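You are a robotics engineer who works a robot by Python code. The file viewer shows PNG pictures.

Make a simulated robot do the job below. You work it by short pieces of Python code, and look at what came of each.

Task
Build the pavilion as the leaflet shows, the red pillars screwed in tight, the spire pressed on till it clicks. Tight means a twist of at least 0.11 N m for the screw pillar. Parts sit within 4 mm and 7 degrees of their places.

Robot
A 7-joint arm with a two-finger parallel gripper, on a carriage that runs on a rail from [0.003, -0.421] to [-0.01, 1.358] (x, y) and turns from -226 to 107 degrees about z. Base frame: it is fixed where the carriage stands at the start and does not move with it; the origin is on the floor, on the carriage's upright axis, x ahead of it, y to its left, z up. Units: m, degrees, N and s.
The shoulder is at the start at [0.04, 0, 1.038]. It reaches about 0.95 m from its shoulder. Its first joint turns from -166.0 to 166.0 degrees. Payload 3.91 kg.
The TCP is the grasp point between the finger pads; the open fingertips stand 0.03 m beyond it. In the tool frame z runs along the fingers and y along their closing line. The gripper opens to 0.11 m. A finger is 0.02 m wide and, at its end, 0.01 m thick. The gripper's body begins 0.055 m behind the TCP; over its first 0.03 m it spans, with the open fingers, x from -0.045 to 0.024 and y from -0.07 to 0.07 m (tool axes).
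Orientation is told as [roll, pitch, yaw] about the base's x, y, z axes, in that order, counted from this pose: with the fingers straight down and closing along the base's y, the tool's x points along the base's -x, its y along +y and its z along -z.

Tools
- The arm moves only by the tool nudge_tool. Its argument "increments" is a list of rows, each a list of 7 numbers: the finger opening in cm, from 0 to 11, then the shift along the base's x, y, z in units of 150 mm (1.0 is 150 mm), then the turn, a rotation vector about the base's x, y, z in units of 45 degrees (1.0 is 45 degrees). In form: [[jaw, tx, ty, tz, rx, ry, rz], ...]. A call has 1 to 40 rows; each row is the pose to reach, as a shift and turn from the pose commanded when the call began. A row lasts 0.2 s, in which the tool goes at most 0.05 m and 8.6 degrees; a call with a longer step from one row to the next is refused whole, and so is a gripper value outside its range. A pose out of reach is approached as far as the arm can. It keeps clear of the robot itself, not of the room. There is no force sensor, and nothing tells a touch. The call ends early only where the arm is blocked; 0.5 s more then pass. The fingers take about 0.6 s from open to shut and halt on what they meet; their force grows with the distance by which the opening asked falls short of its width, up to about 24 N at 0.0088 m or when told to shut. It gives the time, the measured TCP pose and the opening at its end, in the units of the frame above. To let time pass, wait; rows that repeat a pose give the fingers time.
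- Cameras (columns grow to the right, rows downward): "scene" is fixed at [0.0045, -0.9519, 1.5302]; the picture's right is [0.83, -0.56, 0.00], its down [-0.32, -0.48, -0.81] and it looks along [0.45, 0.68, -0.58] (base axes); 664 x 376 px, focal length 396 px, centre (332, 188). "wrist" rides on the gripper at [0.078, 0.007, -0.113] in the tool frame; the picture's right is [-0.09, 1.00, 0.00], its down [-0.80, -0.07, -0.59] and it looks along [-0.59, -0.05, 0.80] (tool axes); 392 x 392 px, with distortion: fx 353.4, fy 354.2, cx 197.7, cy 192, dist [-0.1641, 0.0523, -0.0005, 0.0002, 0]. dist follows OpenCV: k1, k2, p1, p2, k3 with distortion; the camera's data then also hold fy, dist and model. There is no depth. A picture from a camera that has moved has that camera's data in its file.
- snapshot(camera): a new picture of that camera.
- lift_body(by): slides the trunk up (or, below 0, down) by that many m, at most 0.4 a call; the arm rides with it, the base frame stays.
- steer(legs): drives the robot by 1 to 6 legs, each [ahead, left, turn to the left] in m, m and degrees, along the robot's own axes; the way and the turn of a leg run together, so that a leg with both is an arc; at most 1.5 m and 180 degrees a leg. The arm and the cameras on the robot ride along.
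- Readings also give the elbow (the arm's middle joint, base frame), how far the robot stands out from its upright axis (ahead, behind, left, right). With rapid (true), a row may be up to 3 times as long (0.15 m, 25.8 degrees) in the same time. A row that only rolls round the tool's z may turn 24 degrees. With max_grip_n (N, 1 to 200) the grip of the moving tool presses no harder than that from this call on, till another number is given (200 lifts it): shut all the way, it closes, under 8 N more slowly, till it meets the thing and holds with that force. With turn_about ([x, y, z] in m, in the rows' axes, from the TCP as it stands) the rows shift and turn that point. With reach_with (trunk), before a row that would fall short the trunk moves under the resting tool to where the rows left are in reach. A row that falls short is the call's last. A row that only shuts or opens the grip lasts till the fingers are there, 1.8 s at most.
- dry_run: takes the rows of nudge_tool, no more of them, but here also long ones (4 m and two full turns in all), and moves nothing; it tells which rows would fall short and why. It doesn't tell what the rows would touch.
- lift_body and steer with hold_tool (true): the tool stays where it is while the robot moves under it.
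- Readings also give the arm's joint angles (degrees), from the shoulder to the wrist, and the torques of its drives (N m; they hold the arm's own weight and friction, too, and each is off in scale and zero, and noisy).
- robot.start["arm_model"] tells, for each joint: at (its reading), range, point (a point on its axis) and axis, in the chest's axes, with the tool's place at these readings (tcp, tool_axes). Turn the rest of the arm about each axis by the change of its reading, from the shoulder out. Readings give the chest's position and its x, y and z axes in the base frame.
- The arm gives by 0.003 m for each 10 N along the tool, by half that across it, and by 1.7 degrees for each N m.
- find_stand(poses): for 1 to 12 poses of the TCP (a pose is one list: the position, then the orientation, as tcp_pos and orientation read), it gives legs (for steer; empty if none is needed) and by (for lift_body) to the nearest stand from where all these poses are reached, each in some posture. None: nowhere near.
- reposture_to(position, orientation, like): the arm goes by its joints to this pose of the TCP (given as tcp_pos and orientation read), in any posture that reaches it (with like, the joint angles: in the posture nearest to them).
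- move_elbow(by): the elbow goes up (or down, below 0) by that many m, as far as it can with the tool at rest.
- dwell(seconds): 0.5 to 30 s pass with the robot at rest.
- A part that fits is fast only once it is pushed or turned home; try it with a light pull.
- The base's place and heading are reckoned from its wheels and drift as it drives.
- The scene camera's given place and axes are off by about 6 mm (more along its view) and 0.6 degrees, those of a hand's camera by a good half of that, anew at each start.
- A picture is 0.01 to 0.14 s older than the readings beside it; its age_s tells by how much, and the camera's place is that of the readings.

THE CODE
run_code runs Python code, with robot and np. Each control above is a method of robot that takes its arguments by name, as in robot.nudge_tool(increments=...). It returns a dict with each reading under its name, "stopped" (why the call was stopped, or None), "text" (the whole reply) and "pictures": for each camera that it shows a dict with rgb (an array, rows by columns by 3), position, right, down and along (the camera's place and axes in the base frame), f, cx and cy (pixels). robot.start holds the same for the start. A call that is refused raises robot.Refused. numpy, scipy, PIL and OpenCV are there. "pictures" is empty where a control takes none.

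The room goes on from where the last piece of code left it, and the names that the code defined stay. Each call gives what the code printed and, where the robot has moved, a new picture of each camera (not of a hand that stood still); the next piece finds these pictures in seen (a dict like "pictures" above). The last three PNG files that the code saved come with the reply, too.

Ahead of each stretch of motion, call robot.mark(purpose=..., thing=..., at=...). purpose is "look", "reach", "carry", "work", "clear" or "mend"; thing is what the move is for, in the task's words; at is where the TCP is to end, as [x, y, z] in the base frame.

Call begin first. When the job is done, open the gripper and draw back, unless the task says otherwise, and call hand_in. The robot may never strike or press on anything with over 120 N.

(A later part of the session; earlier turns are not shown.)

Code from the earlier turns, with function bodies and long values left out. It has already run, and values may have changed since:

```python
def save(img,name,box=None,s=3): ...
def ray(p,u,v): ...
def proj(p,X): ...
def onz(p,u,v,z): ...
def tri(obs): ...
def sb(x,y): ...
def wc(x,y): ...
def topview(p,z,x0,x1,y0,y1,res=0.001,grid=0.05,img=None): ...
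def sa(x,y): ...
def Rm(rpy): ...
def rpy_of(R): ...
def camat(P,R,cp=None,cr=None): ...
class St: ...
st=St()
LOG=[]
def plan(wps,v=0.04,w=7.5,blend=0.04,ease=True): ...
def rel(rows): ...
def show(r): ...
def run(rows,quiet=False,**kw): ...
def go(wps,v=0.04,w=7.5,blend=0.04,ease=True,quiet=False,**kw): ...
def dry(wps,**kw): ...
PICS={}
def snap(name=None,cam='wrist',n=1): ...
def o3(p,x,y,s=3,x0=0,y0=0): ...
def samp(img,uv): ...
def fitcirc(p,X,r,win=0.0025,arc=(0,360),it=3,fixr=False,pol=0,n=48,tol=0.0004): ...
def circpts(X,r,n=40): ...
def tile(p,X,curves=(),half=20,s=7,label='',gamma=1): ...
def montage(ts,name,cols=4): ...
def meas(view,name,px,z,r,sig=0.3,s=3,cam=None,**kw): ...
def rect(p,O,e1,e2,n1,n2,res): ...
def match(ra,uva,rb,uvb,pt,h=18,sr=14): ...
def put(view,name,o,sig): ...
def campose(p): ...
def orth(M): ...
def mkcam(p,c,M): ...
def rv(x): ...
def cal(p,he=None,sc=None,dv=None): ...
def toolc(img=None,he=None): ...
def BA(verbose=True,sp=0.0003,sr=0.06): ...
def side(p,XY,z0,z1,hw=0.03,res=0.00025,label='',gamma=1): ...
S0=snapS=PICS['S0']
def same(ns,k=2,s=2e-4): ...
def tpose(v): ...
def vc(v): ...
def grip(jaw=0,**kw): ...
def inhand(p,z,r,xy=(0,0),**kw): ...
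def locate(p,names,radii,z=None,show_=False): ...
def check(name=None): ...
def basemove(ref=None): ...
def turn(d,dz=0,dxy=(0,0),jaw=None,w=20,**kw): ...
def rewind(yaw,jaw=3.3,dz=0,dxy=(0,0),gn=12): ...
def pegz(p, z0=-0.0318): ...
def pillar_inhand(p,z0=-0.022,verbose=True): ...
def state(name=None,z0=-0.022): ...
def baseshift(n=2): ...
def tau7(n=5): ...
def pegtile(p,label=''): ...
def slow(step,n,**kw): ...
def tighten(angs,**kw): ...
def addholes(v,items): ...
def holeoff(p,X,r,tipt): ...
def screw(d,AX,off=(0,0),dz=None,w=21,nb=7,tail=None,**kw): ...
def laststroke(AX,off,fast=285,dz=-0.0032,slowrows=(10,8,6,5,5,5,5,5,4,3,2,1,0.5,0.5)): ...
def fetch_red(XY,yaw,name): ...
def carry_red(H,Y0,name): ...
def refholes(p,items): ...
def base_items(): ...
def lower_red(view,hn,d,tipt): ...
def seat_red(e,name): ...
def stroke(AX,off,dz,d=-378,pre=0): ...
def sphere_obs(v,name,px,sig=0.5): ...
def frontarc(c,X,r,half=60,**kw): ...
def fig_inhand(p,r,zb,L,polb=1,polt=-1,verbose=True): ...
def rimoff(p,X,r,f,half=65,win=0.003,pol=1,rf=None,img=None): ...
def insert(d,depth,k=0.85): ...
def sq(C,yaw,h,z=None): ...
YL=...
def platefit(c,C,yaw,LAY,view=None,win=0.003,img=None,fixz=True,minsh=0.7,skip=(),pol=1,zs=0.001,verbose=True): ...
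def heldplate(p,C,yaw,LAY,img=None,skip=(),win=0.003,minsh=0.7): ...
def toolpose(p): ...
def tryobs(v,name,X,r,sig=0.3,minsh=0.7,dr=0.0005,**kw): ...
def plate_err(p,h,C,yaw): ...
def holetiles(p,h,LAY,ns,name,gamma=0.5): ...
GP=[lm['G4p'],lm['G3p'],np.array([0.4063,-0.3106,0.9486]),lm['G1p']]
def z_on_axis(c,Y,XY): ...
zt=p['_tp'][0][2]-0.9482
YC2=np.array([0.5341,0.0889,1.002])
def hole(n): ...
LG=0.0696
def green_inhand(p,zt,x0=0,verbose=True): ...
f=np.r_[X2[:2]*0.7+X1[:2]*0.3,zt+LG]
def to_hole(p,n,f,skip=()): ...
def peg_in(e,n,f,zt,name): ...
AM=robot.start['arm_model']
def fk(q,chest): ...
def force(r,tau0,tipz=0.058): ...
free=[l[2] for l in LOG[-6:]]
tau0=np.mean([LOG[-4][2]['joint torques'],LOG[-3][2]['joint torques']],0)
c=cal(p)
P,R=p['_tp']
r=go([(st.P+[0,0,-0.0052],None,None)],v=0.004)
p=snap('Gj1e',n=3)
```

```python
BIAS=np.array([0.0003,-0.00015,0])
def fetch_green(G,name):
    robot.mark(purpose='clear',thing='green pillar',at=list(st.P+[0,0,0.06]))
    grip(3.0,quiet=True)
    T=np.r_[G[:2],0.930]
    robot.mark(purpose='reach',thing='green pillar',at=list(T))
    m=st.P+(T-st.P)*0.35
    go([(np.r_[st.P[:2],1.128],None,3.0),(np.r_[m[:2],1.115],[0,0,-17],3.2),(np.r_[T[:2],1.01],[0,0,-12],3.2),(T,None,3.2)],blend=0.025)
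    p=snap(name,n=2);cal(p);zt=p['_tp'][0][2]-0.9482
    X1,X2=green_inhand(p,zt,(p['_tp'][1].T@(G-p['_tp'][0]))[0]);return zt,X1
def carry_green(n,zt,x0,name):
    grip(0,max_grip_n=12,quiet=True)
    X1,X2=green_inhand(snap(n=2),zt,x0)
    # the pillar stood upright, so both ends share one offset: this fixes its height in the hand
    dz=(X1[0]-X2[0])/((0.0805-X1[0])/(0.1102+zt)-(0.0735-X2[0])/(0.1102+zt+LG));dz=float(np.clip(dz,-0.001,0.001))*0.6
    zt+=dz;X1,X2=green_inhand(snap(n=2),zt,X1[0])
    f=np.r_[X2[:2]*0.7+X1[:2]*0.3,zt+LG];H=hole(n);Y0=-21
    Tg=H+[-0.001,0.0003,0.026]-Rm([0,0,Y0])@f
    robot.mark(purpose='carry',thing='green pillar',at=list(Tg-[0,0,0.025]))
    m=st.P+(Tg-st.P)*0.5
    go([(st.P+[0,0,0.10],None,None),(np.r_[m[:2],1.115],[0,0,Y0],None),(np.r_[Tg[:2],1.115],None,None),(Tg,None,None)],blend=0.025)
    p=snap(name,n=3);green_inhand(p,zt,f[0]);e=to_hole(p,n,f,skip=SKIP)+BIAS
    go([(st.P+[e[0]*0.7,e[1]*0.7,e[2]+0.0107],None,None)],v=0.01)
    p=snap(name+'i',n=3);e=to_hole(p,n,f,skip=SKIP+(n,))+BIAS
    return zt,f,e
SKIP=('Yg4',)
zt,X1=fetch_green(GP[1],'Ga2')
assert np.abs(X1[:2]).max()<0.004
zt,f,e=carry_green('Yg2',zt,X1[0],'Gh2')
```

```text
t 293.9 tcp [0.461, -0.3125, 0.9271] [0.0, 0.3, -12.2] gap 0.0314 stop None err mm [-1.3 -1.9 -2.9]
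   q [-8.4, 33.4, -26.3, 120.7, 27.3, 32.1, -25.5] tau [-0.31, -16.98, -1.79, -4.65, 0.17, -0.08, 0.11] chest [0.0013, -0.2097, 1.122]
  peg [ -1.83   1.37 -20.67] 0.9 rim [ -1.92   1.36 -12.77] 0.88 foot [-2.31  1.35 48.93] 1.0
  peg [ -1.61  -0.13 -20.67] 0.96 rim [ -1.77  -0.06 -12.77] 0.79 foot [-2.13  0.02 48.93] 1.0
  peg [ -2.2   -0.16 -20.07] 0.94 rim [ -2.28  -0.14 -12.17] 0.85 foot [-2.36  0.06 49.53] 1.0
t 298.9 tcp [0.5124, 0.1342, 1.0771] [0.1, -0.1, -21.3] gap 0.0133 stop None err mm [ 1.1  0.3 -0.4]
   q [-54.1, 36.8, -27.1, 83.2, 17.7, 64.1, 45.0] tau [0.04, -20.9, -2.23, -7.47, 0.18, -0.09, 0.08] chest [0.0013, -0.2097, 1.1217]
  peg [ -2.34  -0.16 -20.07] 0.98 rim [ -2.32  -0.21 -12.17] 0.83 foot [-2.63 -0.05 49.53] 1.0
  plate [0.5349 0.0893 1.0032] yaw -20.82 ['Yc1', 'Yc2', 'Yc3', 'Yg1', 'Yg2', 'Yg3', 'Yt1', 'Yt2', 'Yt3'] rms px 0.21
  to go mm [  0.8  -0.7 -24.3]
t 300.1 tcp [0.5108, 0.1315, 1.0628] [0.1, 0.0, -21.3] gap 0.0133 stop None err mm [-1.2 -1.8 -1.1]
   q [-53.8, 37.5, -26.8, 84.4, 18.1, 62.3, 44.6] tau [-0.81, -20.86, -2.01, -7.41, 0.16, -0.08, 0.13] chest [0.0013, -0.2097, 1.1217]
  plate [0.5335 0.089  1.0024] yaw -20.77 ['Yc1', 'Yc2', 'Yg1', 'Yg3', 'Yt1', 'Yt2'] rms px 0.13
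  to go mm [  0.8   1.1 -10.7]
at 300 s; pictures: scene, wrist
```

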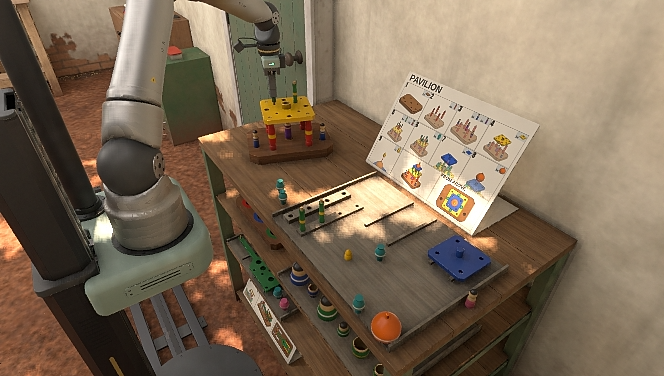

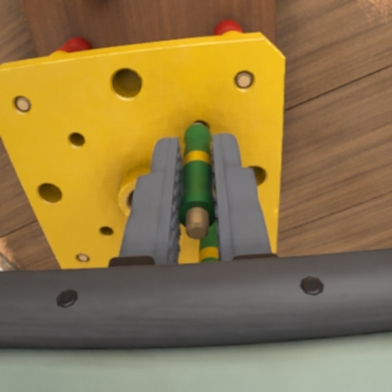

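```python
def centre(n,f,e,name,tol=0.00045,zgo=0.0098,maxit=3,fn=None):
    for i in range(maxit):
        if np.linalg.norm(e[:2])<tol: break
        go([(st.P+[e[0]*0.85,e[1]*0.85,min(0,e[2]+zgo)],None,None)],v=0.002,quiet=True)
        p=snap(name+str(i),n=3);e=(to_hole(p,n,f,skip=SKIP+(n,))+BIAS) if fn is None else fn(p)
    return e
def push_green(n,f,zt,e,name):
    tau0=np.mean([l[2]['joint torques'] for l in LOG[-2:]],0)
    P0=st.P.copy();s=e[:2]*0.6
    r=go([(P0+[s[0],s[1],-0.001],None,None),(P0+[s[0],s[1],e[2]+0.0052],None,None)],v=0.004,blend=0.0005,quiet=True)
    for i in range(4):
        F=force(r,tau0)[0];e2=to_hole(snap(name+'a%d'%i,n=2),n,f,skip=SKIP+(n,))+BIAS;print('  F',np.round(F,1))
        if e2[2]>-0.0066: break
        print('caught');s=e2[:2]/max(np.linalg.norm(e2[:2]),1e-4)*0.6+F[:2]/max(np.linalg.norm(F[:2]),1.0)*0.6
        s=s/np.linalg.norm(s)*0.0011
        r=go([(st.P+[s[0],s[1],0],None,None)],v=0.0006,ease=False,quiet=True)
    else: return False
    r=go([(st.P+[0,0,e2[2]-0.0005],None,None)],v=0.004,quiet=True)
    p=snap(name+'b',n=2);e3=to_hole(p,n,f,skip=SKIP+(n,));green_inhand(p,zt,f[0]);print('  F',np.round(force(r,tau0)[0],1))
    return e3[2]>-0.0018
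e=centre('Yg2',f,e,'Gc2')
print(push_green('Yg2',f,zt,e,'Gj2'))
```

```text
plate [0.534  0.089  1.0024] yaw -20.84 ['Yc1', 'Yc2', 'Yg1', 'Yg3', 'Yt1', 'Yt2', 'Yt3'] rms px 0.20
  to go mm [ -0.9  -2.2 -10.5]
  plate [0.5347 0.0891 1.0022] yaw -20.74 ['Yc1', 'Yc2', 'Yg1', 'Yg3', 'Yt1', 'Yt2', 'Yt3'] rms px 0.15
  to go mm [ 0.   1.6 -9. ]
  plate [0.5347 0.0893 1.002 ] yaw -20.75 ['Yc1', 'Yc2', 'Yg1', 'Yg3', 'Yt1', 'Yt2', 'Yt3'] rms px 0.17
  to go mm [ 0.   1.5 -9.1]
  plate [0.5341 0.0892 1.002 ] yaw -20.76 ['Yc1', 'Yc2', 'Yg1', 'Yg3', 'Yt1', 'Yt2'] rms px 0.15
  to go mm [-0.6  0.1 -5.7]
  F [-0.1 -0.2  0.8]
  plate [0.5343 0.0895 1.0017] yaw -20.83 ['Yc1', 'Yc2', 'Yg1', 'Yg3', 'Yt1', 'Yt2'] rms px 0.18
  to go mm [-0.8 -0.2 -0.3]
  peg [ -2.32  -0.2  -20.07] 0.9 rim [ -2.3   -0.22 -12.17] 0.83 foot [-2.49 -0.13 49.53] 1.0
  F [ 0.6 -0.9  2.5]
True
at 304 s; pictures: scene, wrist
```

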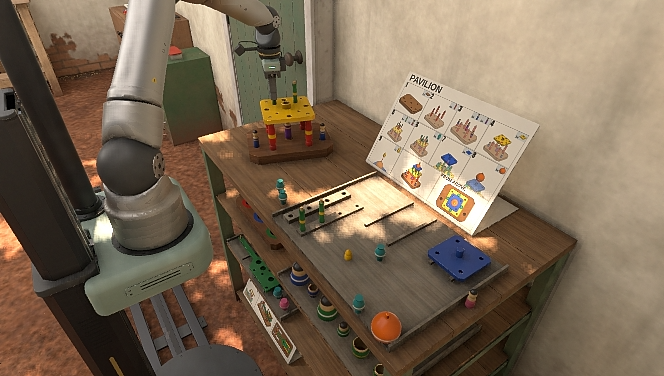

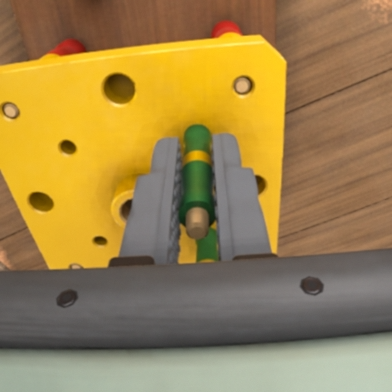

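```python
BIAS=np.array([0.0005,-0.0001,0])
def carry_green(n,zt,x0,name):
    grip(0,max_grip_n=12,quiet=True)
    X1,X2=green_inhand(snap(n=2),zt,x0)
    dz=(X1[0]-X2[0])/((0.0805-X1[0])/(0.1102+zt)-(0.0735-X2[0])/(0.1102+zt+LG));dz=float(np.clip(dz,-0.001,0.001))*0.6
    zt+=dz;X1,X2=green_inhand(snap(n=2),zt,X1[0])
    f=np.r_[X2[:2]*0.7+X1[:2]*0.3,zt+LG];H=hole(n);Y0=-21
    Tg=H+[-0.0003,0.0002,0.015]-Rm([0,0,Y0])@f
    robot.mark(purpose='carry',thing='green pillar',at=list(Tg-[0,0,0.014]))
    m=st.P+(Tg-st.P)*0.5
    go([(st.P+[0,0,0.10],None,None),(np.r_[m[:2],1.11],[0,0,Y0],None),(np.r_[Tg[:2],1.11],None,None),(Tg,None,None)],blend=0.025)
    p=snap(name,n=3);green_inhand(p,zt,f[0]);e=to_hole(p,n,f,skip=SKIP+(n,))+BIAS
    if np.linalg.norm(e[:2])>0.0013:
        go([(st.P+[e[0]*0.6,e[1]*0.6,min(0,e[2]+0.0112)],None,None)],v=0.003,quiet=True)
        p=snap(name+'i',n=3);e=to_hole(p,n,f,skip=SKIP+(n,))+BIAS
    return zt,f,e
def push_green(n,f,zt,e,name):
    tau0=np.mean([l[2]['joint torques'] for l in LOG[-1:]],0)
    P0=st.P.copy();s=e[:2]*0.55
    r=go([(P0+[s[0],s[1],min(-0.001,e[2]+0.010)],None,None),(P0+[s[0],s[1],e[2]+0.0052],None,None)],v=0.004,blend=0.0005,quiet=True)
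    for i in range(4):
        F=force(r,tau0)[0];e2=to_hole(snap(name+'a%d'%i,n=2),n,f,skip=SKIP+(n,))+BIAS;print('  F',np.round(F,1))
        if e2[2]>-0.0067: break
        print('caught');s=e2[:2]/max(np.linalg.norm(e2[:2]),1e-4)*0.8+F[:2]/max(np.linalg.norm(F[:2]),1.5)*0.4
        s=s/np.linalg.norm(s)*max(0.0012,np.linalg.norm(e2[:2]))
        r=go([(st.P+[s[0],s[1],0],None,None)],v=0.0006,ease=False,quiet=True)
    else: return False
    r=go([(st.P+[0,0,e2[2]-0.0005],None,None)],v=0.004,quiet=True)
    p=snap(name+'b',n=2);e3=to_hole(p,n,f,skip=SKIP+(n,));green_inhand(p,zt,f[0]);print('  F',np.round(force(r,tau0)[0],1))
    return e3[2]>-0.0018
SKIP=('Yg4','Yg2')
zt,X1=fetch_green(GP[2],'Ga3')
assert np.abs(X1[:2]).max()<0.004
zt,f,e=carry_green('Yg3',zt,X1[0],'Gh3')
print(push_green('Yg3',f,zt,e,'Gj3'))
```

```text
t 309.1 tcp [0.4043, -0.3107, 0.9294] [0.2, 0.3, -12.2] gap 0.0312 stop None err mm [-2.  -0.1 -0.6]
   q [-8.3, 28.3, -27.1, 130.7, 28.8, 27.0, -30.0] tau [0.17, -14.38, -1.2, -4.61, 0.21, 0.02, 0.02] chest [0.0013, -0.2099, 1.1224]
  peg [ -2.23  -0.17 -18.65] 0.83 rim [ -2.32  -0.22 -10.75] 0.85 foot [-2.49 -0.38 50.95] 1.0
  peg [ -1.81  -0.07 -18.65] 0.98 rim [ -2.02  -0.46 -10.75] 0.77 foot [-2.2  -0.24 50.95] 1.0
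  peg [ -2.37  -0.13 -18.11] 0.96 rim [ -2.4   -0.42 -10.21] 0.71 foot [-2.4  -0.19 51.49] 1.0
t 313.9 tcp [0.5505, 0.0461, 1.0691] [0.1, 0.1, -21.3] gap 0.0133 stop None err mm [-0.8 -0.1  0.6]
   q [-46.8, 35.9, -29.6, 87.0, 19.3, 62.2, 34.1] tau [-0.26, -19.77, -2.33, -7.14, 0.11, -0.1, 0.09] chest [0.0019, -0.2094, 1.1221]
  peg [ -2.56  -0.11 -18.11] 0.94 rim [ -2.56  -0.36 -10.21] 0.83 foot [-1.98  0.08 51.49] 0.73
  plate [0.5346 0.0901 1.0029] yaw -20.90 ['Yt2', 'Yt3', 'Yt4'] rms px 0.20
  to go mm [  2.2   0.1 -14.6]
  plate [0.5349 0.0901 1.0025] yaw -20.81 ['Yt2', 'Yt3', 'Yt4'] rms px 0.16
  to go mm [  0.1   0.3 -10.3]
  plate [0.5341 0.0903 1.0017] yaw -20.91 ['Yt2', 'Yt4'] rms px 0.08
  to go mm [-1.3 -0.1 -7.2]
  F [0.4 0.2 0.4]
caught
  plate [0.5346 0.0893 1.0021] yaw -20.82 ['Yt2', 'Yt4'] rms px 0.02
  to go mm [-0.7  0.  -6.5]
  F [ 0.4 -1.  -0.2]
  plate [0.5348 0.0897 1.0019] yaw -20.83 ['Yt2', 'Yt4'] rms px 0.02
  to go mm [-0.5  0.1  0.2]
  peg [ -2.59  -0.11 -18.11] 0.96 rim [ -2.5   -0.3  -10.21] 0.81 foot [-2.36 -0.21 51.49] 1.0
  F [ 0.3 -0.7  4.3]
True
at 318 s; pictures: scene, wrist
```

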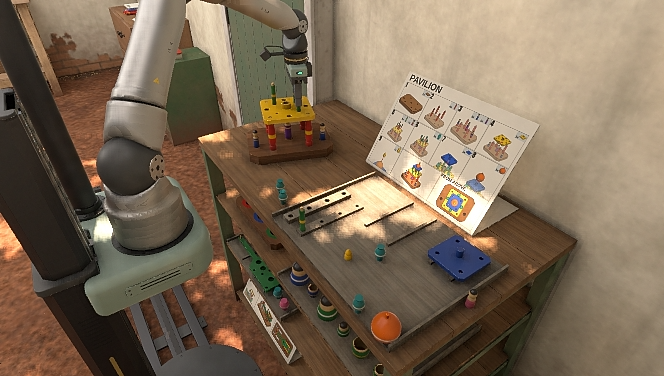

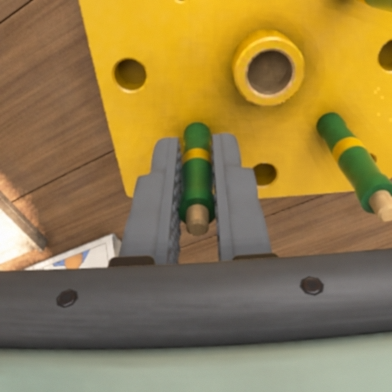

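```python
def push_green(n,f,zt,e,name):
    tau0=np.mean([l[2]['joint torques'] for l in LOG[-1:]],0)
    P0=st.P.copy();s=e[:2]*0.55
    r=go([(P0+[s[0],s[1],min(-0.001,e[2]+0.010)],None,None),(P0+[s[0],s[1],e[2]+0.0048],None,None)],v=0.004,blend=0.0005,quiet=True)
    for i in range(4):
        F=force(r,tau0)[0];e2=to_hole(snap(name+'a%d'%i,n=2),n,f,skip=SKIP+(n,))+BIAS;print('  F',np.round(F,1))
        if e2[2]>-0.0062 or F[2]<2.5: break
        print('caught');s=e2[:2]/max(np.linalg.norm(e2[:2]),1e-4)*0.8+F[:2]/max(np.linalg.norm(F[:2]),1.5)*0.4
        s=s/np.linalg.norm(s)*max(0.0012,np.linalg.norm(e2[:2]))
        r=go([(st.P+[s[0],s[1],0],None,None)],v=0.0006,ease=False,quiet=True)
    else: return False
    r=go([(st.P+[0,0,e2[2]-0.0002],None,None)],v=0.004,quiet=True)
    p=snap(name+'b',n=2);e3=to_hole(p,n,f,skip=SKIP+(n,));green_inhand(p,zt,f[0]);print('  F',np.round(force(r,tau0)[0],1))
    return e3[2]>-0.0018
SKIP=('Yg4','Yg2','Yg3')
zt,X1=fetch_green(GP[3],'Ga4')
assert np.abs(X1[:2]).max()<0.004
zt,f,e=carry_green('Yg1',zt,X1[0],'Gh4')
print(push_green('Yg1',f,zt,e,'Gj4'))
```

```text
t 322.3 tcp [0.3483, -0.3101, 0.9305] [-0.1, 0.3, -12.3] gap 0.0313 stop None err mm [-2.1  1.3  0.5]
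   q [-8.8, 23.6, -29.3, 140.2, 30.9, 22.2, -35.1] tau [-0.09, -12.55, -0.91, -3.8, 0.21, -0.13, 0.05] chest [0.0018, -0.2093, 1.1225]
  peg [  1.46  -0.83 -17.99] 0.9 rim [  1.48  -0.93 -10.09] 0.58 foot [ 2.71 -0.47 51.61] 0.62
  peg [  3.37   0.5  -17.99] 0.96 rim [  4.02   0.53 -10.09] 0.75 foot [ 3.69 -0.41 51.61] 0.73
  peg [  1.93   0.3  -18.46] 0.9 rim [  1.79   0.08 -10.56] 0.56 foot [ 3.02  1.35 51.14] 0.67
t 327.1 tcp [0.4932, 0.066, 1.0655] [0.2, 0.2, -21.2] gap 0.0133 stop None err mm [ 1.1 -1.5 -2.6]
   q [-50.3, 29.7, -25.5, 96.5, 15.0, 57.2, 40.9] tau [0.03, -18.19, -1.82, -7.31, 0.09, 0.1, 0.09] chest [0.0012, -0.2104, 1.1233]
  peg [  6.61   0.71 -18.46] 0.83 rim [  6.44   0.5  -10.56] 0.73 foot [ 6.07  1.27 51.14] 0.56
  plate [0.5341 0.0898 1.0024] yaw -20.72 ['Yc1', 'Yc2', 'Yc3', 'Yc4', 'Yt1'] rms px 0.21
  to go mm [ -0.2   1.5 -12.6]
  plate [0.5344 0.09   1.0023] yaw -20.81 ['Yc1', 'Yc2', 'Yc4', 'Yt1'] rms px 0.18
  to go mm [  0.1   0.  -11.8]
  plate [0.5346 0.0895 1.0016] yaw -20.86 ['Yc1', 'Yc2', 'Yc4', 'Yt1'] rms px 0.17
  to go mm [ 0.1 -0.9 -9.6]
  F [-0.8 -0.7 11.3]
caught
  plate [0.5336 0.0893 1.0017] yaw -20.77 ['Yc1', 'Yc2', 'Yc4', 'Yt1'] rms px 0.17
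  to go mm [-0.3 -0.8 -9. ]
  F [-0.1  1.3  9.7]
caught
  plate [0.5335 0.0893 1.0014] yaw -20.81 ['Yc1', 'Yc2', 'Yc4', 'Yt1'] rms px 0.16
  to go mm [-0.7 -0.4 -8.8]
  F [-0.3  1.9  8.2]
caught
  plate [0.5329 0.0894 1.0014] yaw -20.78 ['Yc1', 'Yc2', 'Yc4', 'Yt1'] rms px 0.15
  to go mm [-0.7 -0.2 -8.7]
  F [1.8 3.  7.8]
caught
False
at 332 s; pictures: scene, wrist
```

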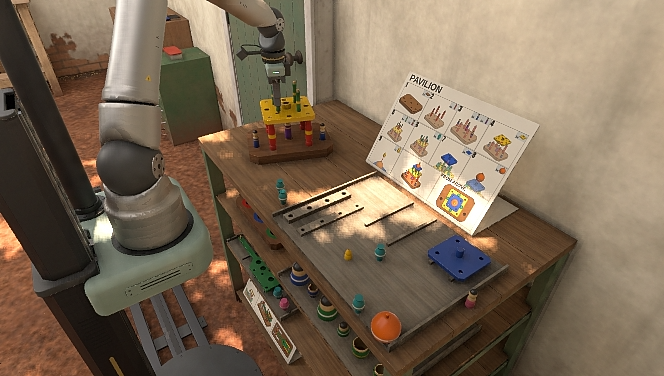

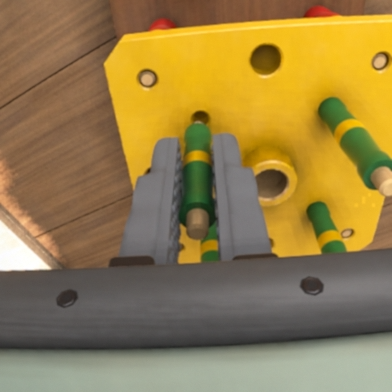

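```python
show(st.last)
p=snap('Gm',n=3);zt=-0.0182
X1,X2=green_inhand(p,zt,-0.0028);green_inhand(PICS['Ga4'],zt,-0.0028);green_inhand(PICS['Gh4'],zt,-0.0028)
c=toolc(p);f=np.r_[X2[:2]*0.7+X1[:2]*0.3,zt+LG]
montage([tile(c,[0,0,0.015],[circpts(X1,0.004,16),circpts(X1+[0,0,0.0079],0.007,20),circpts(X2,0.007,20)],half=75,s=6)],'a.png')
e=to_hole(p,'Yg1',f,skip=SKIP+('Yg1',))+BIAS
```

```text
t 331.8 tcp [0.4913, 0.0662, 1.0625] [0.4, -0.1, -21.2] gap 0.0135 stop None err mm [-0.1  1.9  2.8]
   q [-51.7, 30.0, -27.1, 97.0, 16.1, 56.4, 40.0] tau [-0.31, -14.03, -1.12, -3.56, -0.02, 0.53, 0.07] chest [0.0028, -0.2094, 1.1223]
  peg [ -4.56  -0.24 -18.2 ] 0.96 rim [ -4.32  -0.39 -10.3 ] 0.88 foot [-2.81  0.11 51.4 ] 0.85
  peg [  1.56  -1.17 -18.2 ] 0.77 rim [  1.32  -1.13 -10.3 ] 0.62 foot [ 2.8  -0.53 51.4 ] 0.6
  peg [ -2.5    0.02 -18.2 ] 0.88 rim [ -2.75   0.09 -10.3 ] 0.73 foot [-2.94 -0.03 51.4 ] 0.94
  plate [0.5336 0.089  1.0023] yaw -20.82 ['Yc1', 'Yc2', 'Yc3', 'Yc4', 'Yt1'] rms px 0.19
  to go mm [-4.9  4.  -8.6]
at 332 s; pictures: a.png
```

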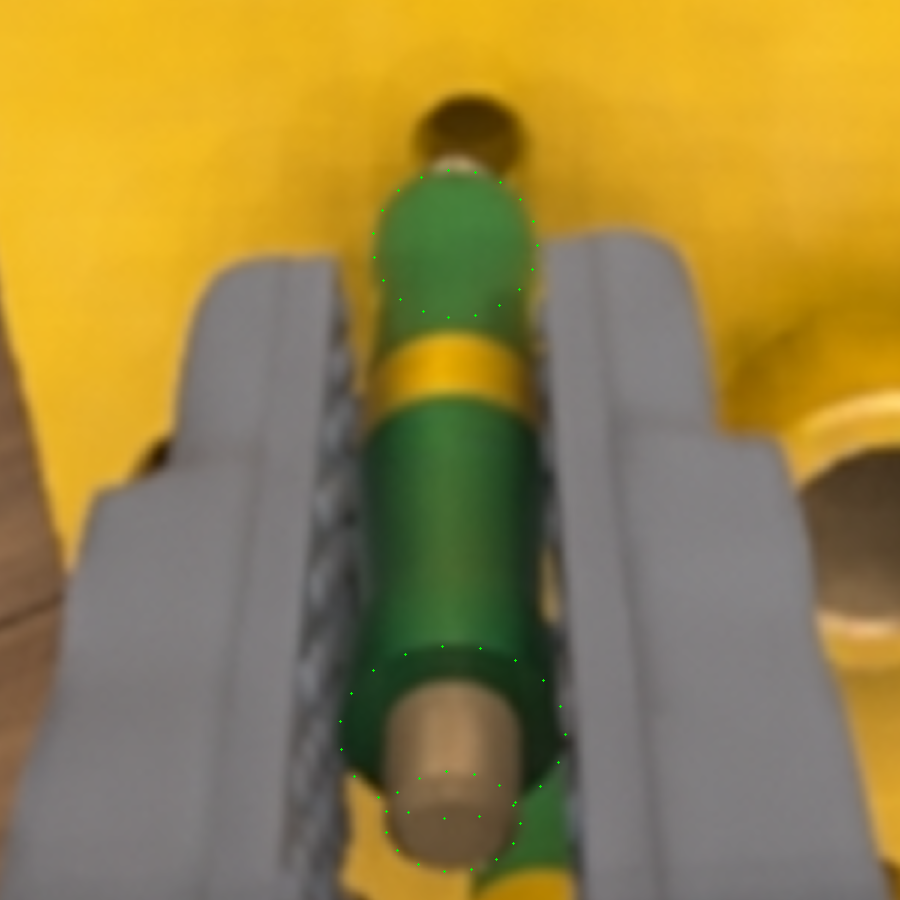

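```python
f=np.array([-0.0022,0.0001,0.0501]);zt=-0.0196
e=to_hole(p,'Yg1',f,skip=SKIP+('Yg1',))+BIAS
P,R=p['_tp'];tgt=P+e+[0,0,0.0125]
robot.mark(purpose='mend',thing='green pillar',at=list(tgt-[0,0,0.0118]))
go([(np.r_[P[:2],tgt[2]+0.001],None,None),(tgt+[0,0,0.001],None,None)],v=0.005,blend=0.002)
p=snap('Gm2',n=3);X1,X2=green_inhand(p,zt,-0.003);e=to_hole(p,'Yg1',f,skip=SKIP+('Yg1',))+BIAS
c=cal(p);P,R=p['_tp'];montage([tile(c,P+R@f,[circpts(P+R@f,0.007,20),circpts(P+R@f+e,0.0044,20)],half=24,s=12,gamma=0.7)],'a.png')
```

```text
plate [0.5336 0.089  1.0023] yaw -20.82 ['Yc1', 'Yc2', 'Yc3', 'Yc4', 'Yt1'] rms px 0.19
  to go mm [-3.9  3.5 -9.9]
t 333.0 tcp [0.4884, 0.068, 1.065] [0.1, 0.3, -21.2] gap 0.0135 stop None err mm [ 0.5 -1.7 -0.9]
   q [-52.2, 29.8, -27.1, 96.9, 15.8, 57.3, 40.7] tau [-0.38, -18.13, -1.82, -7.41, 0.17, 0.01, 0.1] chest [0.003, -0.2093, 1.1223]
  peg [ -3.19  -0.09 -19.6 ] 0.98 rim [ -3.23  -0.26 -11.7 ] 0.81 foot [-2.03  0.28 50.  ] 0.67
  plate [0.5342 0.0889 1.0023] yaw -20.84 ['Yc1', 'Yc2', 'Yc4', 'Yt1'] rms px 0.12
  to go mm [  0.3   0.5 -12.8]
at 333 s; pictures: scene, wrist, a.png
```

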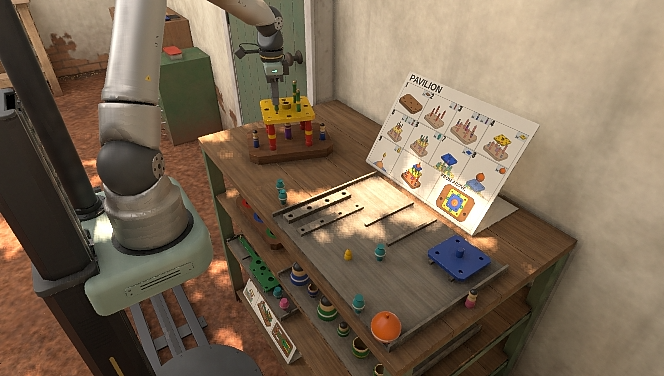

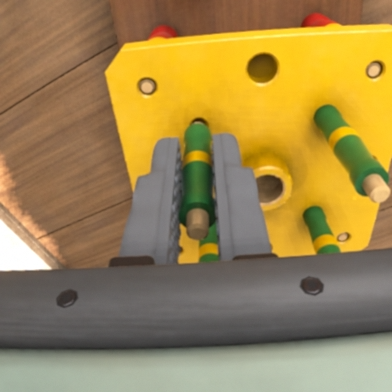

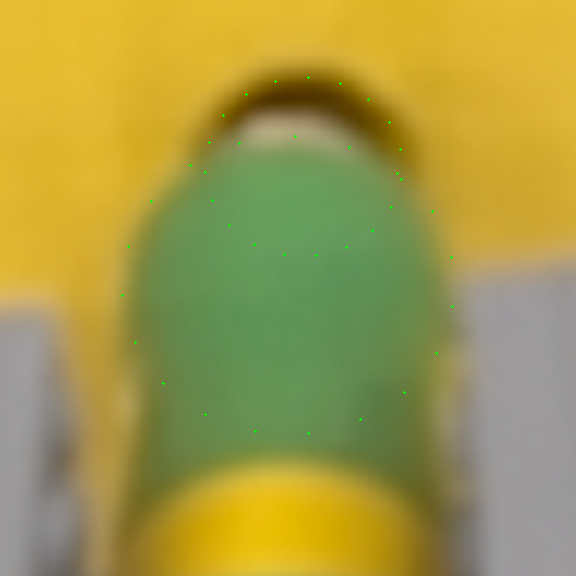

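```python
print(push_green('Yg1',f,zt,e,'Gj5'))
```

```text
plate [0.5335 0.0899 1.0027] yaw -20.83 ['Yc1', 'Yc2', 'Yc4', 'Yt1'] rms px 0.14
  to go mm [-0.   0.1 -4.5]
  F [ 1.  -0.   0.4]
  plate [0.5335 0.0891 1.0028] yaw -20.88 ['Yc1', 'Yc2', 'Yc4', 'Yt1'] rms px 0.21
  to go mm [-0.1  0.1 -1. ]
  peg [ -3.28  -0.06 -19.6 ] 0.96 rim [ -3.25  -0.32 -11.7 ] 0.79 foot [-2.36  0.01 50.  ] 1.0
  F [-0.7 -0.2  4.8]
True
at 335 s; pictures: scene, wrist
```

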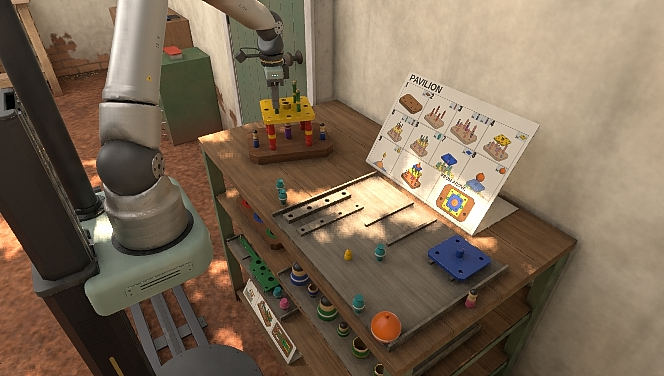

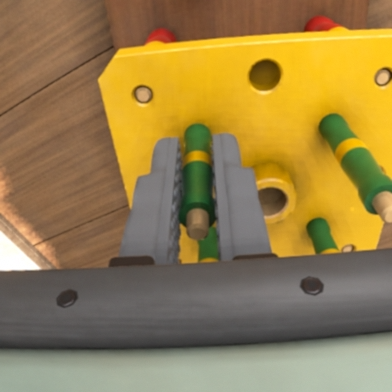

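```python
cS=cal(S0);cW=vc('W0')
print('wall',onz(cW,2,22,0),onz(cW,45,148,0))
print('table corner',onz(cS,577,240,0.863),onz(cS,400,372,0.863))
X=onz(cS,*sb(961,800)[1:],0.863);print('pink',X)
Y=frontarc(cS,X,0.0085,win=0.004,half=70);print(Y)
print('rim',onz(cS,*sb(1110,645)[1:],0.885),onz(cS,*sb(637,960)[1:],0.885))
s=snap(None,'scene',n=6);cs=cal(s)
montage([side(cs,Y[0],0.84,0.95,hw=0.04,res=0.0002),side(cs,onz(cS,*sb(625,905)[1:],0.885),0.84,0.95,hw=0.04,res=0.0002),side(cs,onz(cS,*sb(472,612)[1:],0.869),0.84,0.95,hw=0.04,res=0.0002)],'a.png')
print('dome',onz(cS,*sb(625,905)[1:],0.885),'spire',onz(cS,*sb(472,612)[1:],0.869))
```

```text
wall [ 0.1858 -1.1338  0.    ] [ 0.7162 -1.1354  0.    ]
table corner [ 0.8936 -0.7047  0.863 ] [ 0.3107 -0.7127  0.863 ]
pink [ 0.5259 -0.6854  0.863 ]
(array([ 0.5241, -0.6852,  0.863 ]), 0.0085, 0.0001504894199596332, np.float64(0.5833333333333334))
rim [ 0.6579 -0.6712  0.885 ] [ 0.3185 -0.6707  0.885 ]
dome [ 0.3324 -0.6461  0.885 ] spire [ 0.3925 -0.4431  0.869 ]
at 335 s; pictures: a.png
```

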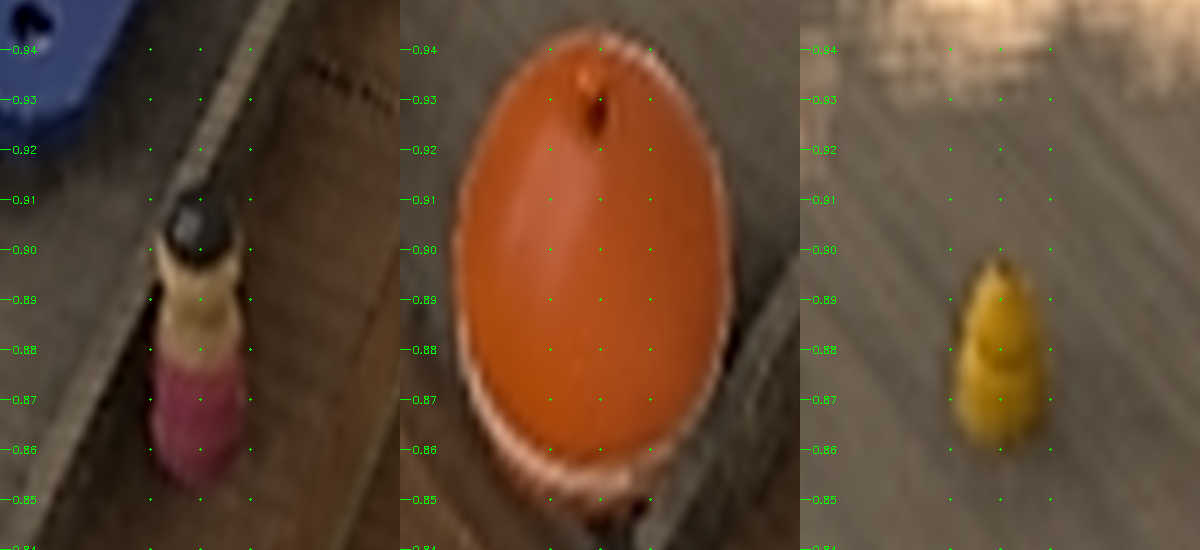

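```python
robot.mark(purpose='clear',thing='green pillar',at=list(st.P+[0,0,0.06]))
grip(3.0,quiet=True)
T=np.array([0.5242,-0.6865,0.908])
robot.mark(purpose='reach',thing='pink figure',at=list(T))
wp=[(np.r_[st.P[:2],1.128],None,3.0),([0.495,-0.1,1.12],[0,0,-35],3.5),(np.r_[T[:2],1.02],[0,0,-88],5),(np.r_[T[:2],0.965],[0,0,-90],5)]
dry(wp,blend=0.03)
go(wp,blend=0.03)
p=snap('Ka',n=3);c=cal(p)
Y1=frontarc(c,np.r_[T[:2],0.887],0.009,win=0.004,pol=-1);print(Y1)
Y2=frontarc(cs,np.r_[T[:2],0.887],0.009,win=0.004,pol=-1);print(Y2)
print(tri([(c,*proj(c,Y1[0])[0]),(cs,*proj(cs,Y2[0])[0])]))
montage([tile(c,Y1[0],[circpts(Y1[0],0.009)],half=60,s=6)],'a.png')
```

```text
24 every row is in reach
t 340.9 tcp [0.5241, -0.6878, 0.966] [-0.1, 0.3, -90.3] gap 0.0495 stop None err mm [-0.1 -1.3  1. ]
   q [26.7, 63.1, -39.9, 59.1, 37.8, 69.5, 27.5] tau [-0.35, -25.24, -4.37, -6.23, 0.18, -0.1, 0.05] chest [0.002, -0.2097, 1.1234]
(array([ 0.5249, -0.6845,  0.887 ]), 0.009, 0.00014582077413936566, np.float64(0.7916666666666666))
(array([ 0.5231, -0.6856,  0.887 ]), 0.009, 0.0001812802651047018, np.float64(0.6875))
(array([ 0.5247, -0.685 ,  0.8853]), [0.00026015480652630203, 0.0002601548065261385])
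at 341 s; pictures: scene, wrist, a.png
```

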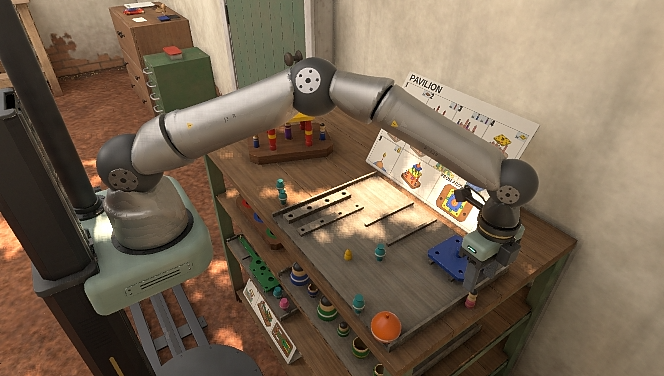

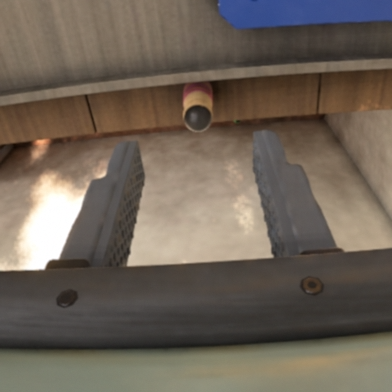

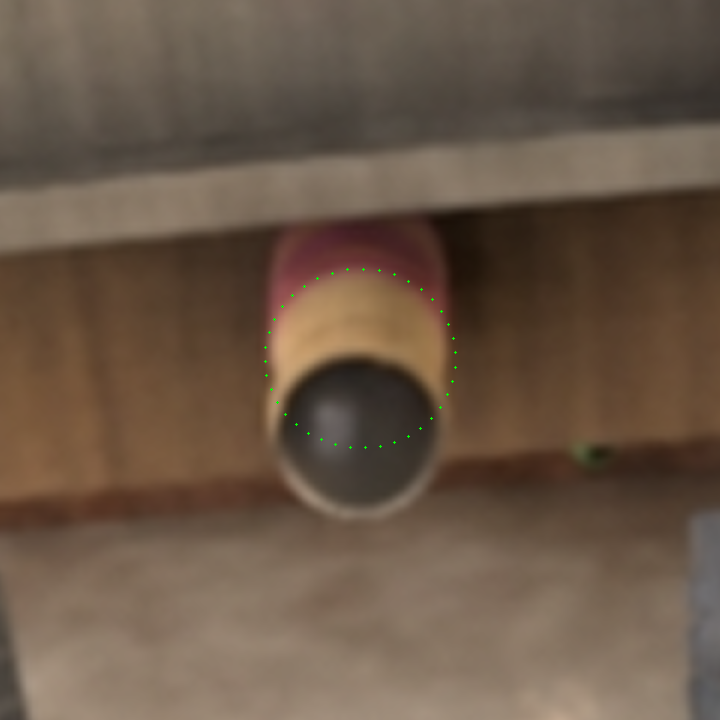

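```python
u0,v0=proj(c,Y1[0])[0]
for z in (0.875,0.88,0.885,0.89):
    print(z,'outer',onz(c,u0,v0+(216-360)/6,z)[1].round(4),'inner',onz(c,u0,v0+(155-360)/6,z)[1].round(4))
ims=[topview(cs,z,0.45,0.60,-0.72,-0.64,0.0002,grid=0.01) for z in (0.88,)]+[topview(c,z,0.45,0.60,-0.72,-0.64,0.0002,grid=0.01) for z in (0.88,)]
montage(ims,'a.png')
```

```text
0.875 outer -0.6746 inner -0.6686
0.88 outer -0.6729 inner -0.6671
0.885 outer -0.6712 inner -0.6655
0.89 outer -0.6696 inner -0.664
at 341 s; pictures: a.png
```

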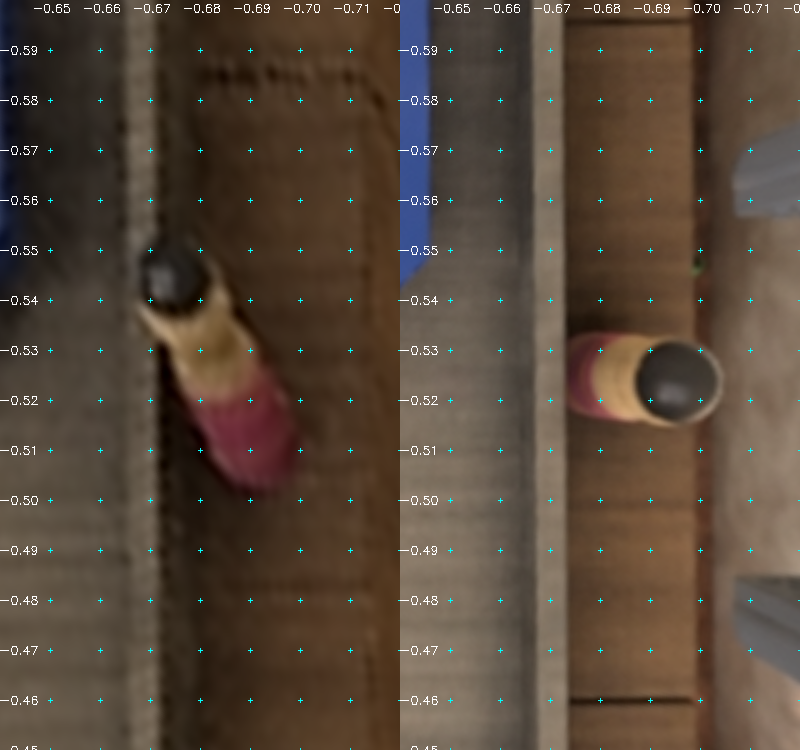

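```python
T=np.array([0.5247,-0.6868,0.9102])
go([(T,None,3.6)],v=0.02)
p=snap('Kb',n=3);c=cal(p);P,R=p['_tp']
Y3=frontarc(c,np.array([0.5247,-0.685,0.8853]),0.0088,win=0.003,pol=-1);print(Y3,R.T@(Y3[0]-P),P)
montage([tile(c,Y3[0],[circpts(Y3[0],0.0088),circpts(Y3[0]-[0,0,0.0223],0.009)],half=60,s=6)],'a.png')
```

```text
t 342.6 tcp [0.525, -0.6874, 0.9098] [-0.1, 0.3, -90.3] gap 0.0358 stop None err mm [ 0.3 -0.6 -0.4]
   q [26.7, 67.5, -39.4, 59.9, 40.4, 65.0, 26.2] tau [0.02, -26.58, -4.29, -6.26, 0.19, -0.08, 0.0] chest [0.0022, -0.2104, 1.1248]
(array([ 0.5252, -0.6842,  0.8853]), 0.0088, 0.00014831581793456192, np.float64(0.8541666666666666)) [0.0019 0.0005 0.0241] [ 0.5247 -0.6862  0.9094]
at 343 s; pictures: scene, wrist, a.png
```

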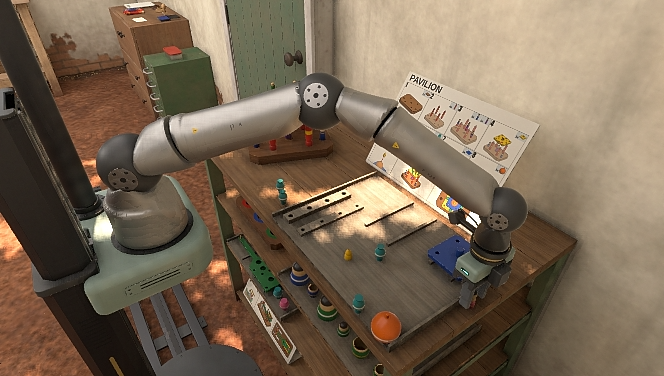

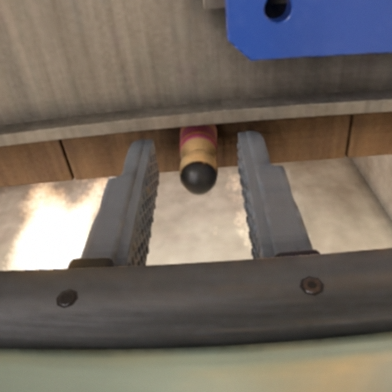

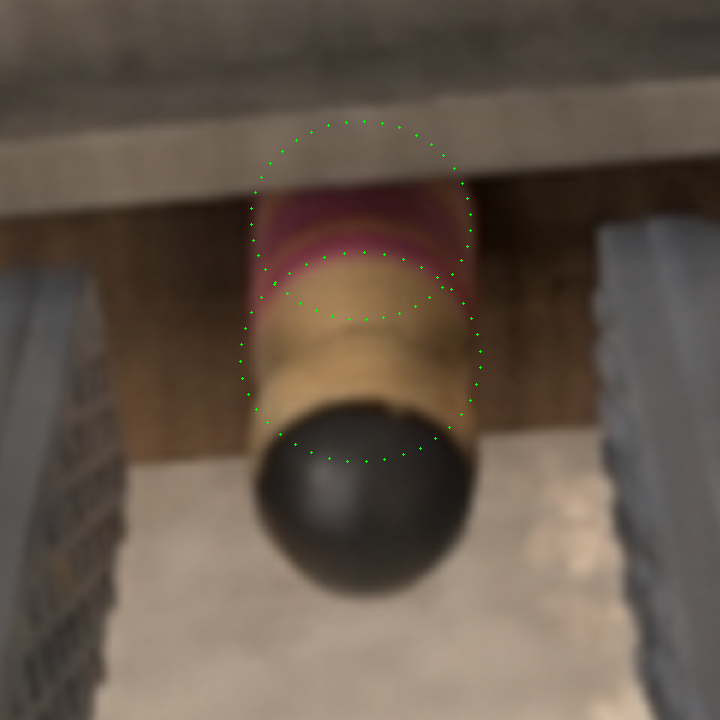

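```python
run([np.r_[st.P+[0.0003,0,-0.0025],st.rpy,2.8],np.r_[st.P+[0.0003,0,-0.0025],st.rpy,0]],max_grip_n=10)
p=snap('Kg',n=2);cal(p);zb=p['_tp'][0][2]-0.863;print(zb)
KC=YC2+[0,0,0.0148];Y0=-21
f=np.array([0.0015,0,zb]);Tg=KC+[0,0,0.030]-Rm([0,0,Y0])@f
robot.mark(purpose='carry',thing='pink figure',at=list(Tg-[0,0,0.043]))
go([(np.r_[st.P[:2],1.0],None,None),([0.53,-0.12,1.145],[0,0,-30],None),(np.r_[Tg[:2],1.145],[0,0,Y0],None),(Tg,None,None)],blend=0.025)
p=snap('Kh',n=3);c=toolc(p)
a=fitcirc(c,f,0.009,arc=(-65,65),fixr=True,win=0.003);print(a)
b=fitcirc(c,a[0],0.009,arc=(-85,85),win=0.001);print(b)
cw=cal(p);k=fitcirc(cw,KC,0.01,win=0.003,pol=1);print(k)
montage([tile(c,a[0],[circpts(a[0],0.009)],half=50,s=7),tile(cw,a[0]*0+KC,[circpts(k[0],k[1])],half=50,s=7)],'a.png')
```

```text
t 344.1 tcp [0.526, -0.687, 0.9066] [-0.1, 0.2, -90.3] gap 0.0159 stop None err mm [ 1.  -0.2 -1.1]
   q [26.8, 67.9, -39.2, 59.6, 40.5, 64.9, 26.3] tau [-0.05, -25.79, -4.31, -6.43, 0.15, -0.02, 0.13] chest [0.0022, -0.2104, 1.1248]
0.04384765205159891
t 349.7 tcp [0.5356, 0.0914, 1.0884] [0.1, 0.2, -21.0] gap 0.0159 stop None err mm [ 0.1  3.  -2.2]
   q [-49.3, 35.6, -27.1, 83.3, 17.2, 65.2, 40.3] tau [-0.11, -20.18, -2.06, -7.95, 0.14, 0.03, 0.11] chest [0.0015, -0.2102, 1.1216]
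(array([0.0022, 0.0001, 0.0438]), 0.009, 7.51378589180075e-05, np.float64(0.9791666666666666))
(array([0.0021, 0.0001, 0.0438]), np.float64(0.009074206638989828), 9.767991351887143e-05, np.float64(0.9583333333333334))
(array([0.5351, 0.0885, 1.0168]), np.float64(0.009774470790362906), 0.0001485678036490359, np.float64(0.7708333333333334))
at 350 s; pictures: scene, wrist, a.png
```

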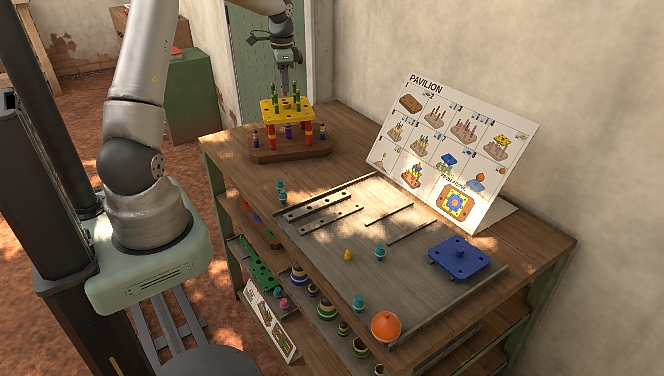

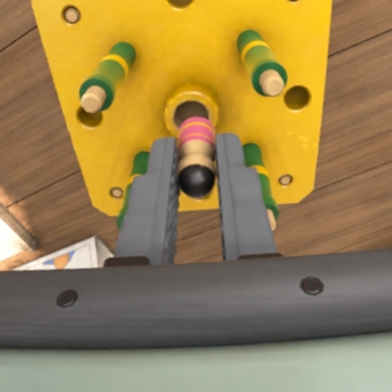

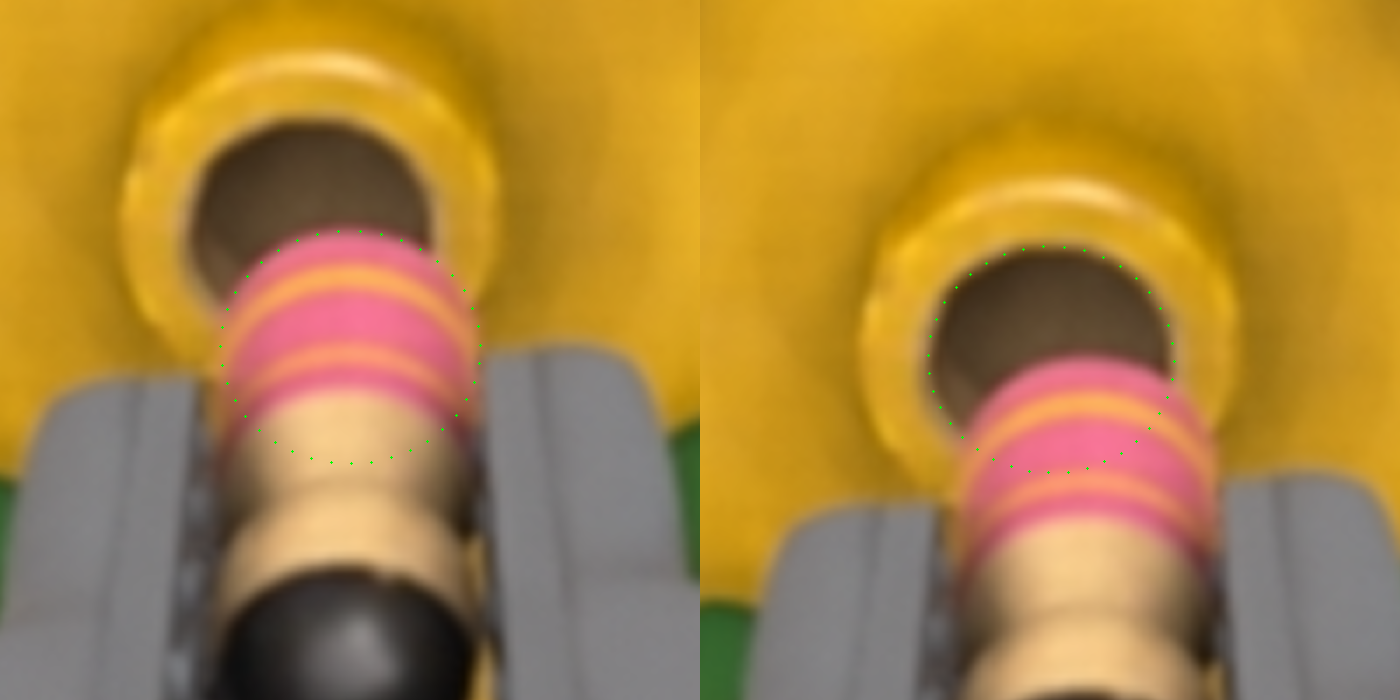

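```python
SKIP=('Yg4','Yg2','Yg3','Yg1')
C,y=platefit(cw,YC2,-20.85,YL,zs=0.0005,skip=SKIP);kz=z_on_axis(cw,k[0],C);print(kz-C)
f=np.array([0.0021,0.0001,zb]);KZ=float(np.clip(kz[2]-C[2],0.0135,0.0155))
def to_knob(p):
    c=cal(p);P,R=p['_tp'];C,y=platefit(c,YC2,-20.85,YL,zs=0.0005,skip=SKIP)
    Y,_,_,sh=frontarc(c,C+[0,0,KZ],0.0098,half=55,win=0.0012,pol=1)
    e=C+[0,0,KZ]-(P+R@f);e2=Y-(P+R@f);print('  to go',np.round(e*1e3,1),'by rim',np.round(e2*1e3,1),round(sh,2));return (e+e2)/2 if sh>0.8 else e
e=to_knob(p)
go([(st.P+[e[0]*0.6,e[1]*0.6,e[2]+0.004],None,None)],v=0.015)
p=snap('Ki',n=3);e=to_knob(p);c=cal(p);P,R=p['_tp'];montage([tile(c,P+R@f,half=35,s=9)],'a.png')
```

```text
plate [0.5338 0.089  1.0031] yaw -20.90 ['Yc1', 'Yc3', 'Yc4', 'Yt2', 'Yt3'] rms px 0.18
[0.0001 0.0002 0.0166]
  plate [0.5338 0.089  1.0031] yaw -20.90 ['Yc1', 'Yc3', 'Yc4', 'Yt2', 'Yt3'] rms px 0.18
  to go [  0.9  -4.  -26.1] by rim [  1.4  -4.2 -26.1] 1.0
t 350.9 tcp [0.5357, 0.085, 1.0665] [0.1, 0.2, -21.0] gap 0.0159 stop None err mm [-0.5 -0.9 -2.1]
   q [-48.7, 36.5, -26.5, 85.5, 17.7, 62.2, 39.4] tau [-0.5, -20.27, -2.26, -7.8, 0.09, 0.02, 0.12] chest [0.0015, -0.2102, 1.1216]
  plate [0.5343 0.0891 1.0029] yaw -20.92 ['Yc1', 'Yc3', 'Yc4', 'Yt2', 'Yt4'] rms px 0.16
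  to go [ 0.8  1.9 -4.2] by rim [ 1.1  1.9 -4.2] 0.96
at 351 s; pictures: scene, wrist, a.png
```

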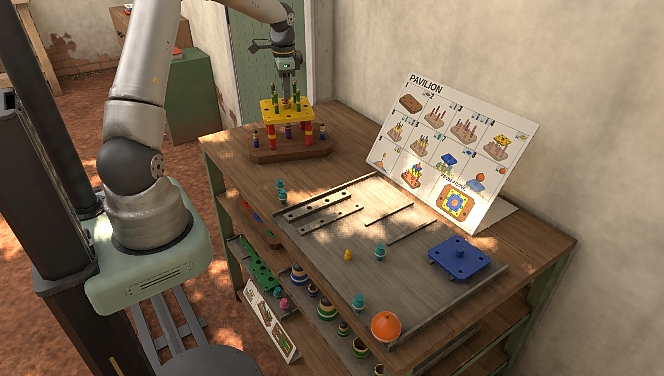

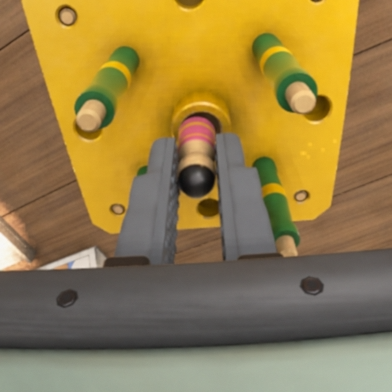

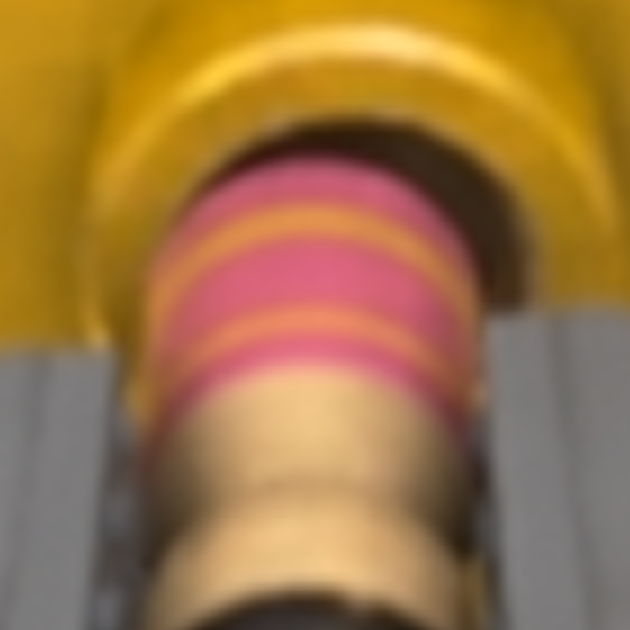

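```python
go([(st.P+[0.0005,0.0008,-0.0012],None,None)],v=0.0004,ease=False)
p=snap('Kj',n=3);e=to_knob(p)
```

```text
t 351.9 tcp [0.5369, 0.0865, 1.0659] [0.1, 0.2, -21.0] gap 0.0159 stop None err mm [ 0.2 -0.2 -1.5]
   q [-48.6, 36.7, -26.5, 85.1, 17.8, 62.4, 39.4] tau [-0.13, -19.78, -2.16, -7.91, 0.16, 0.0, 0.15] chest [0.0015, -0.2102, 1.1216]
  plate [0.533  0.0891 1.0025] yaw -20.82 ['Yc1', 'Yc3', 'Yc4', 'Yt3', 'Yt4'] rms px 0.16
  to go [-0.9  1.3 -4.5] by rim [-0.6  1.3 -4.5] 1.0
at 352 s; pictures: scene, wrist
```

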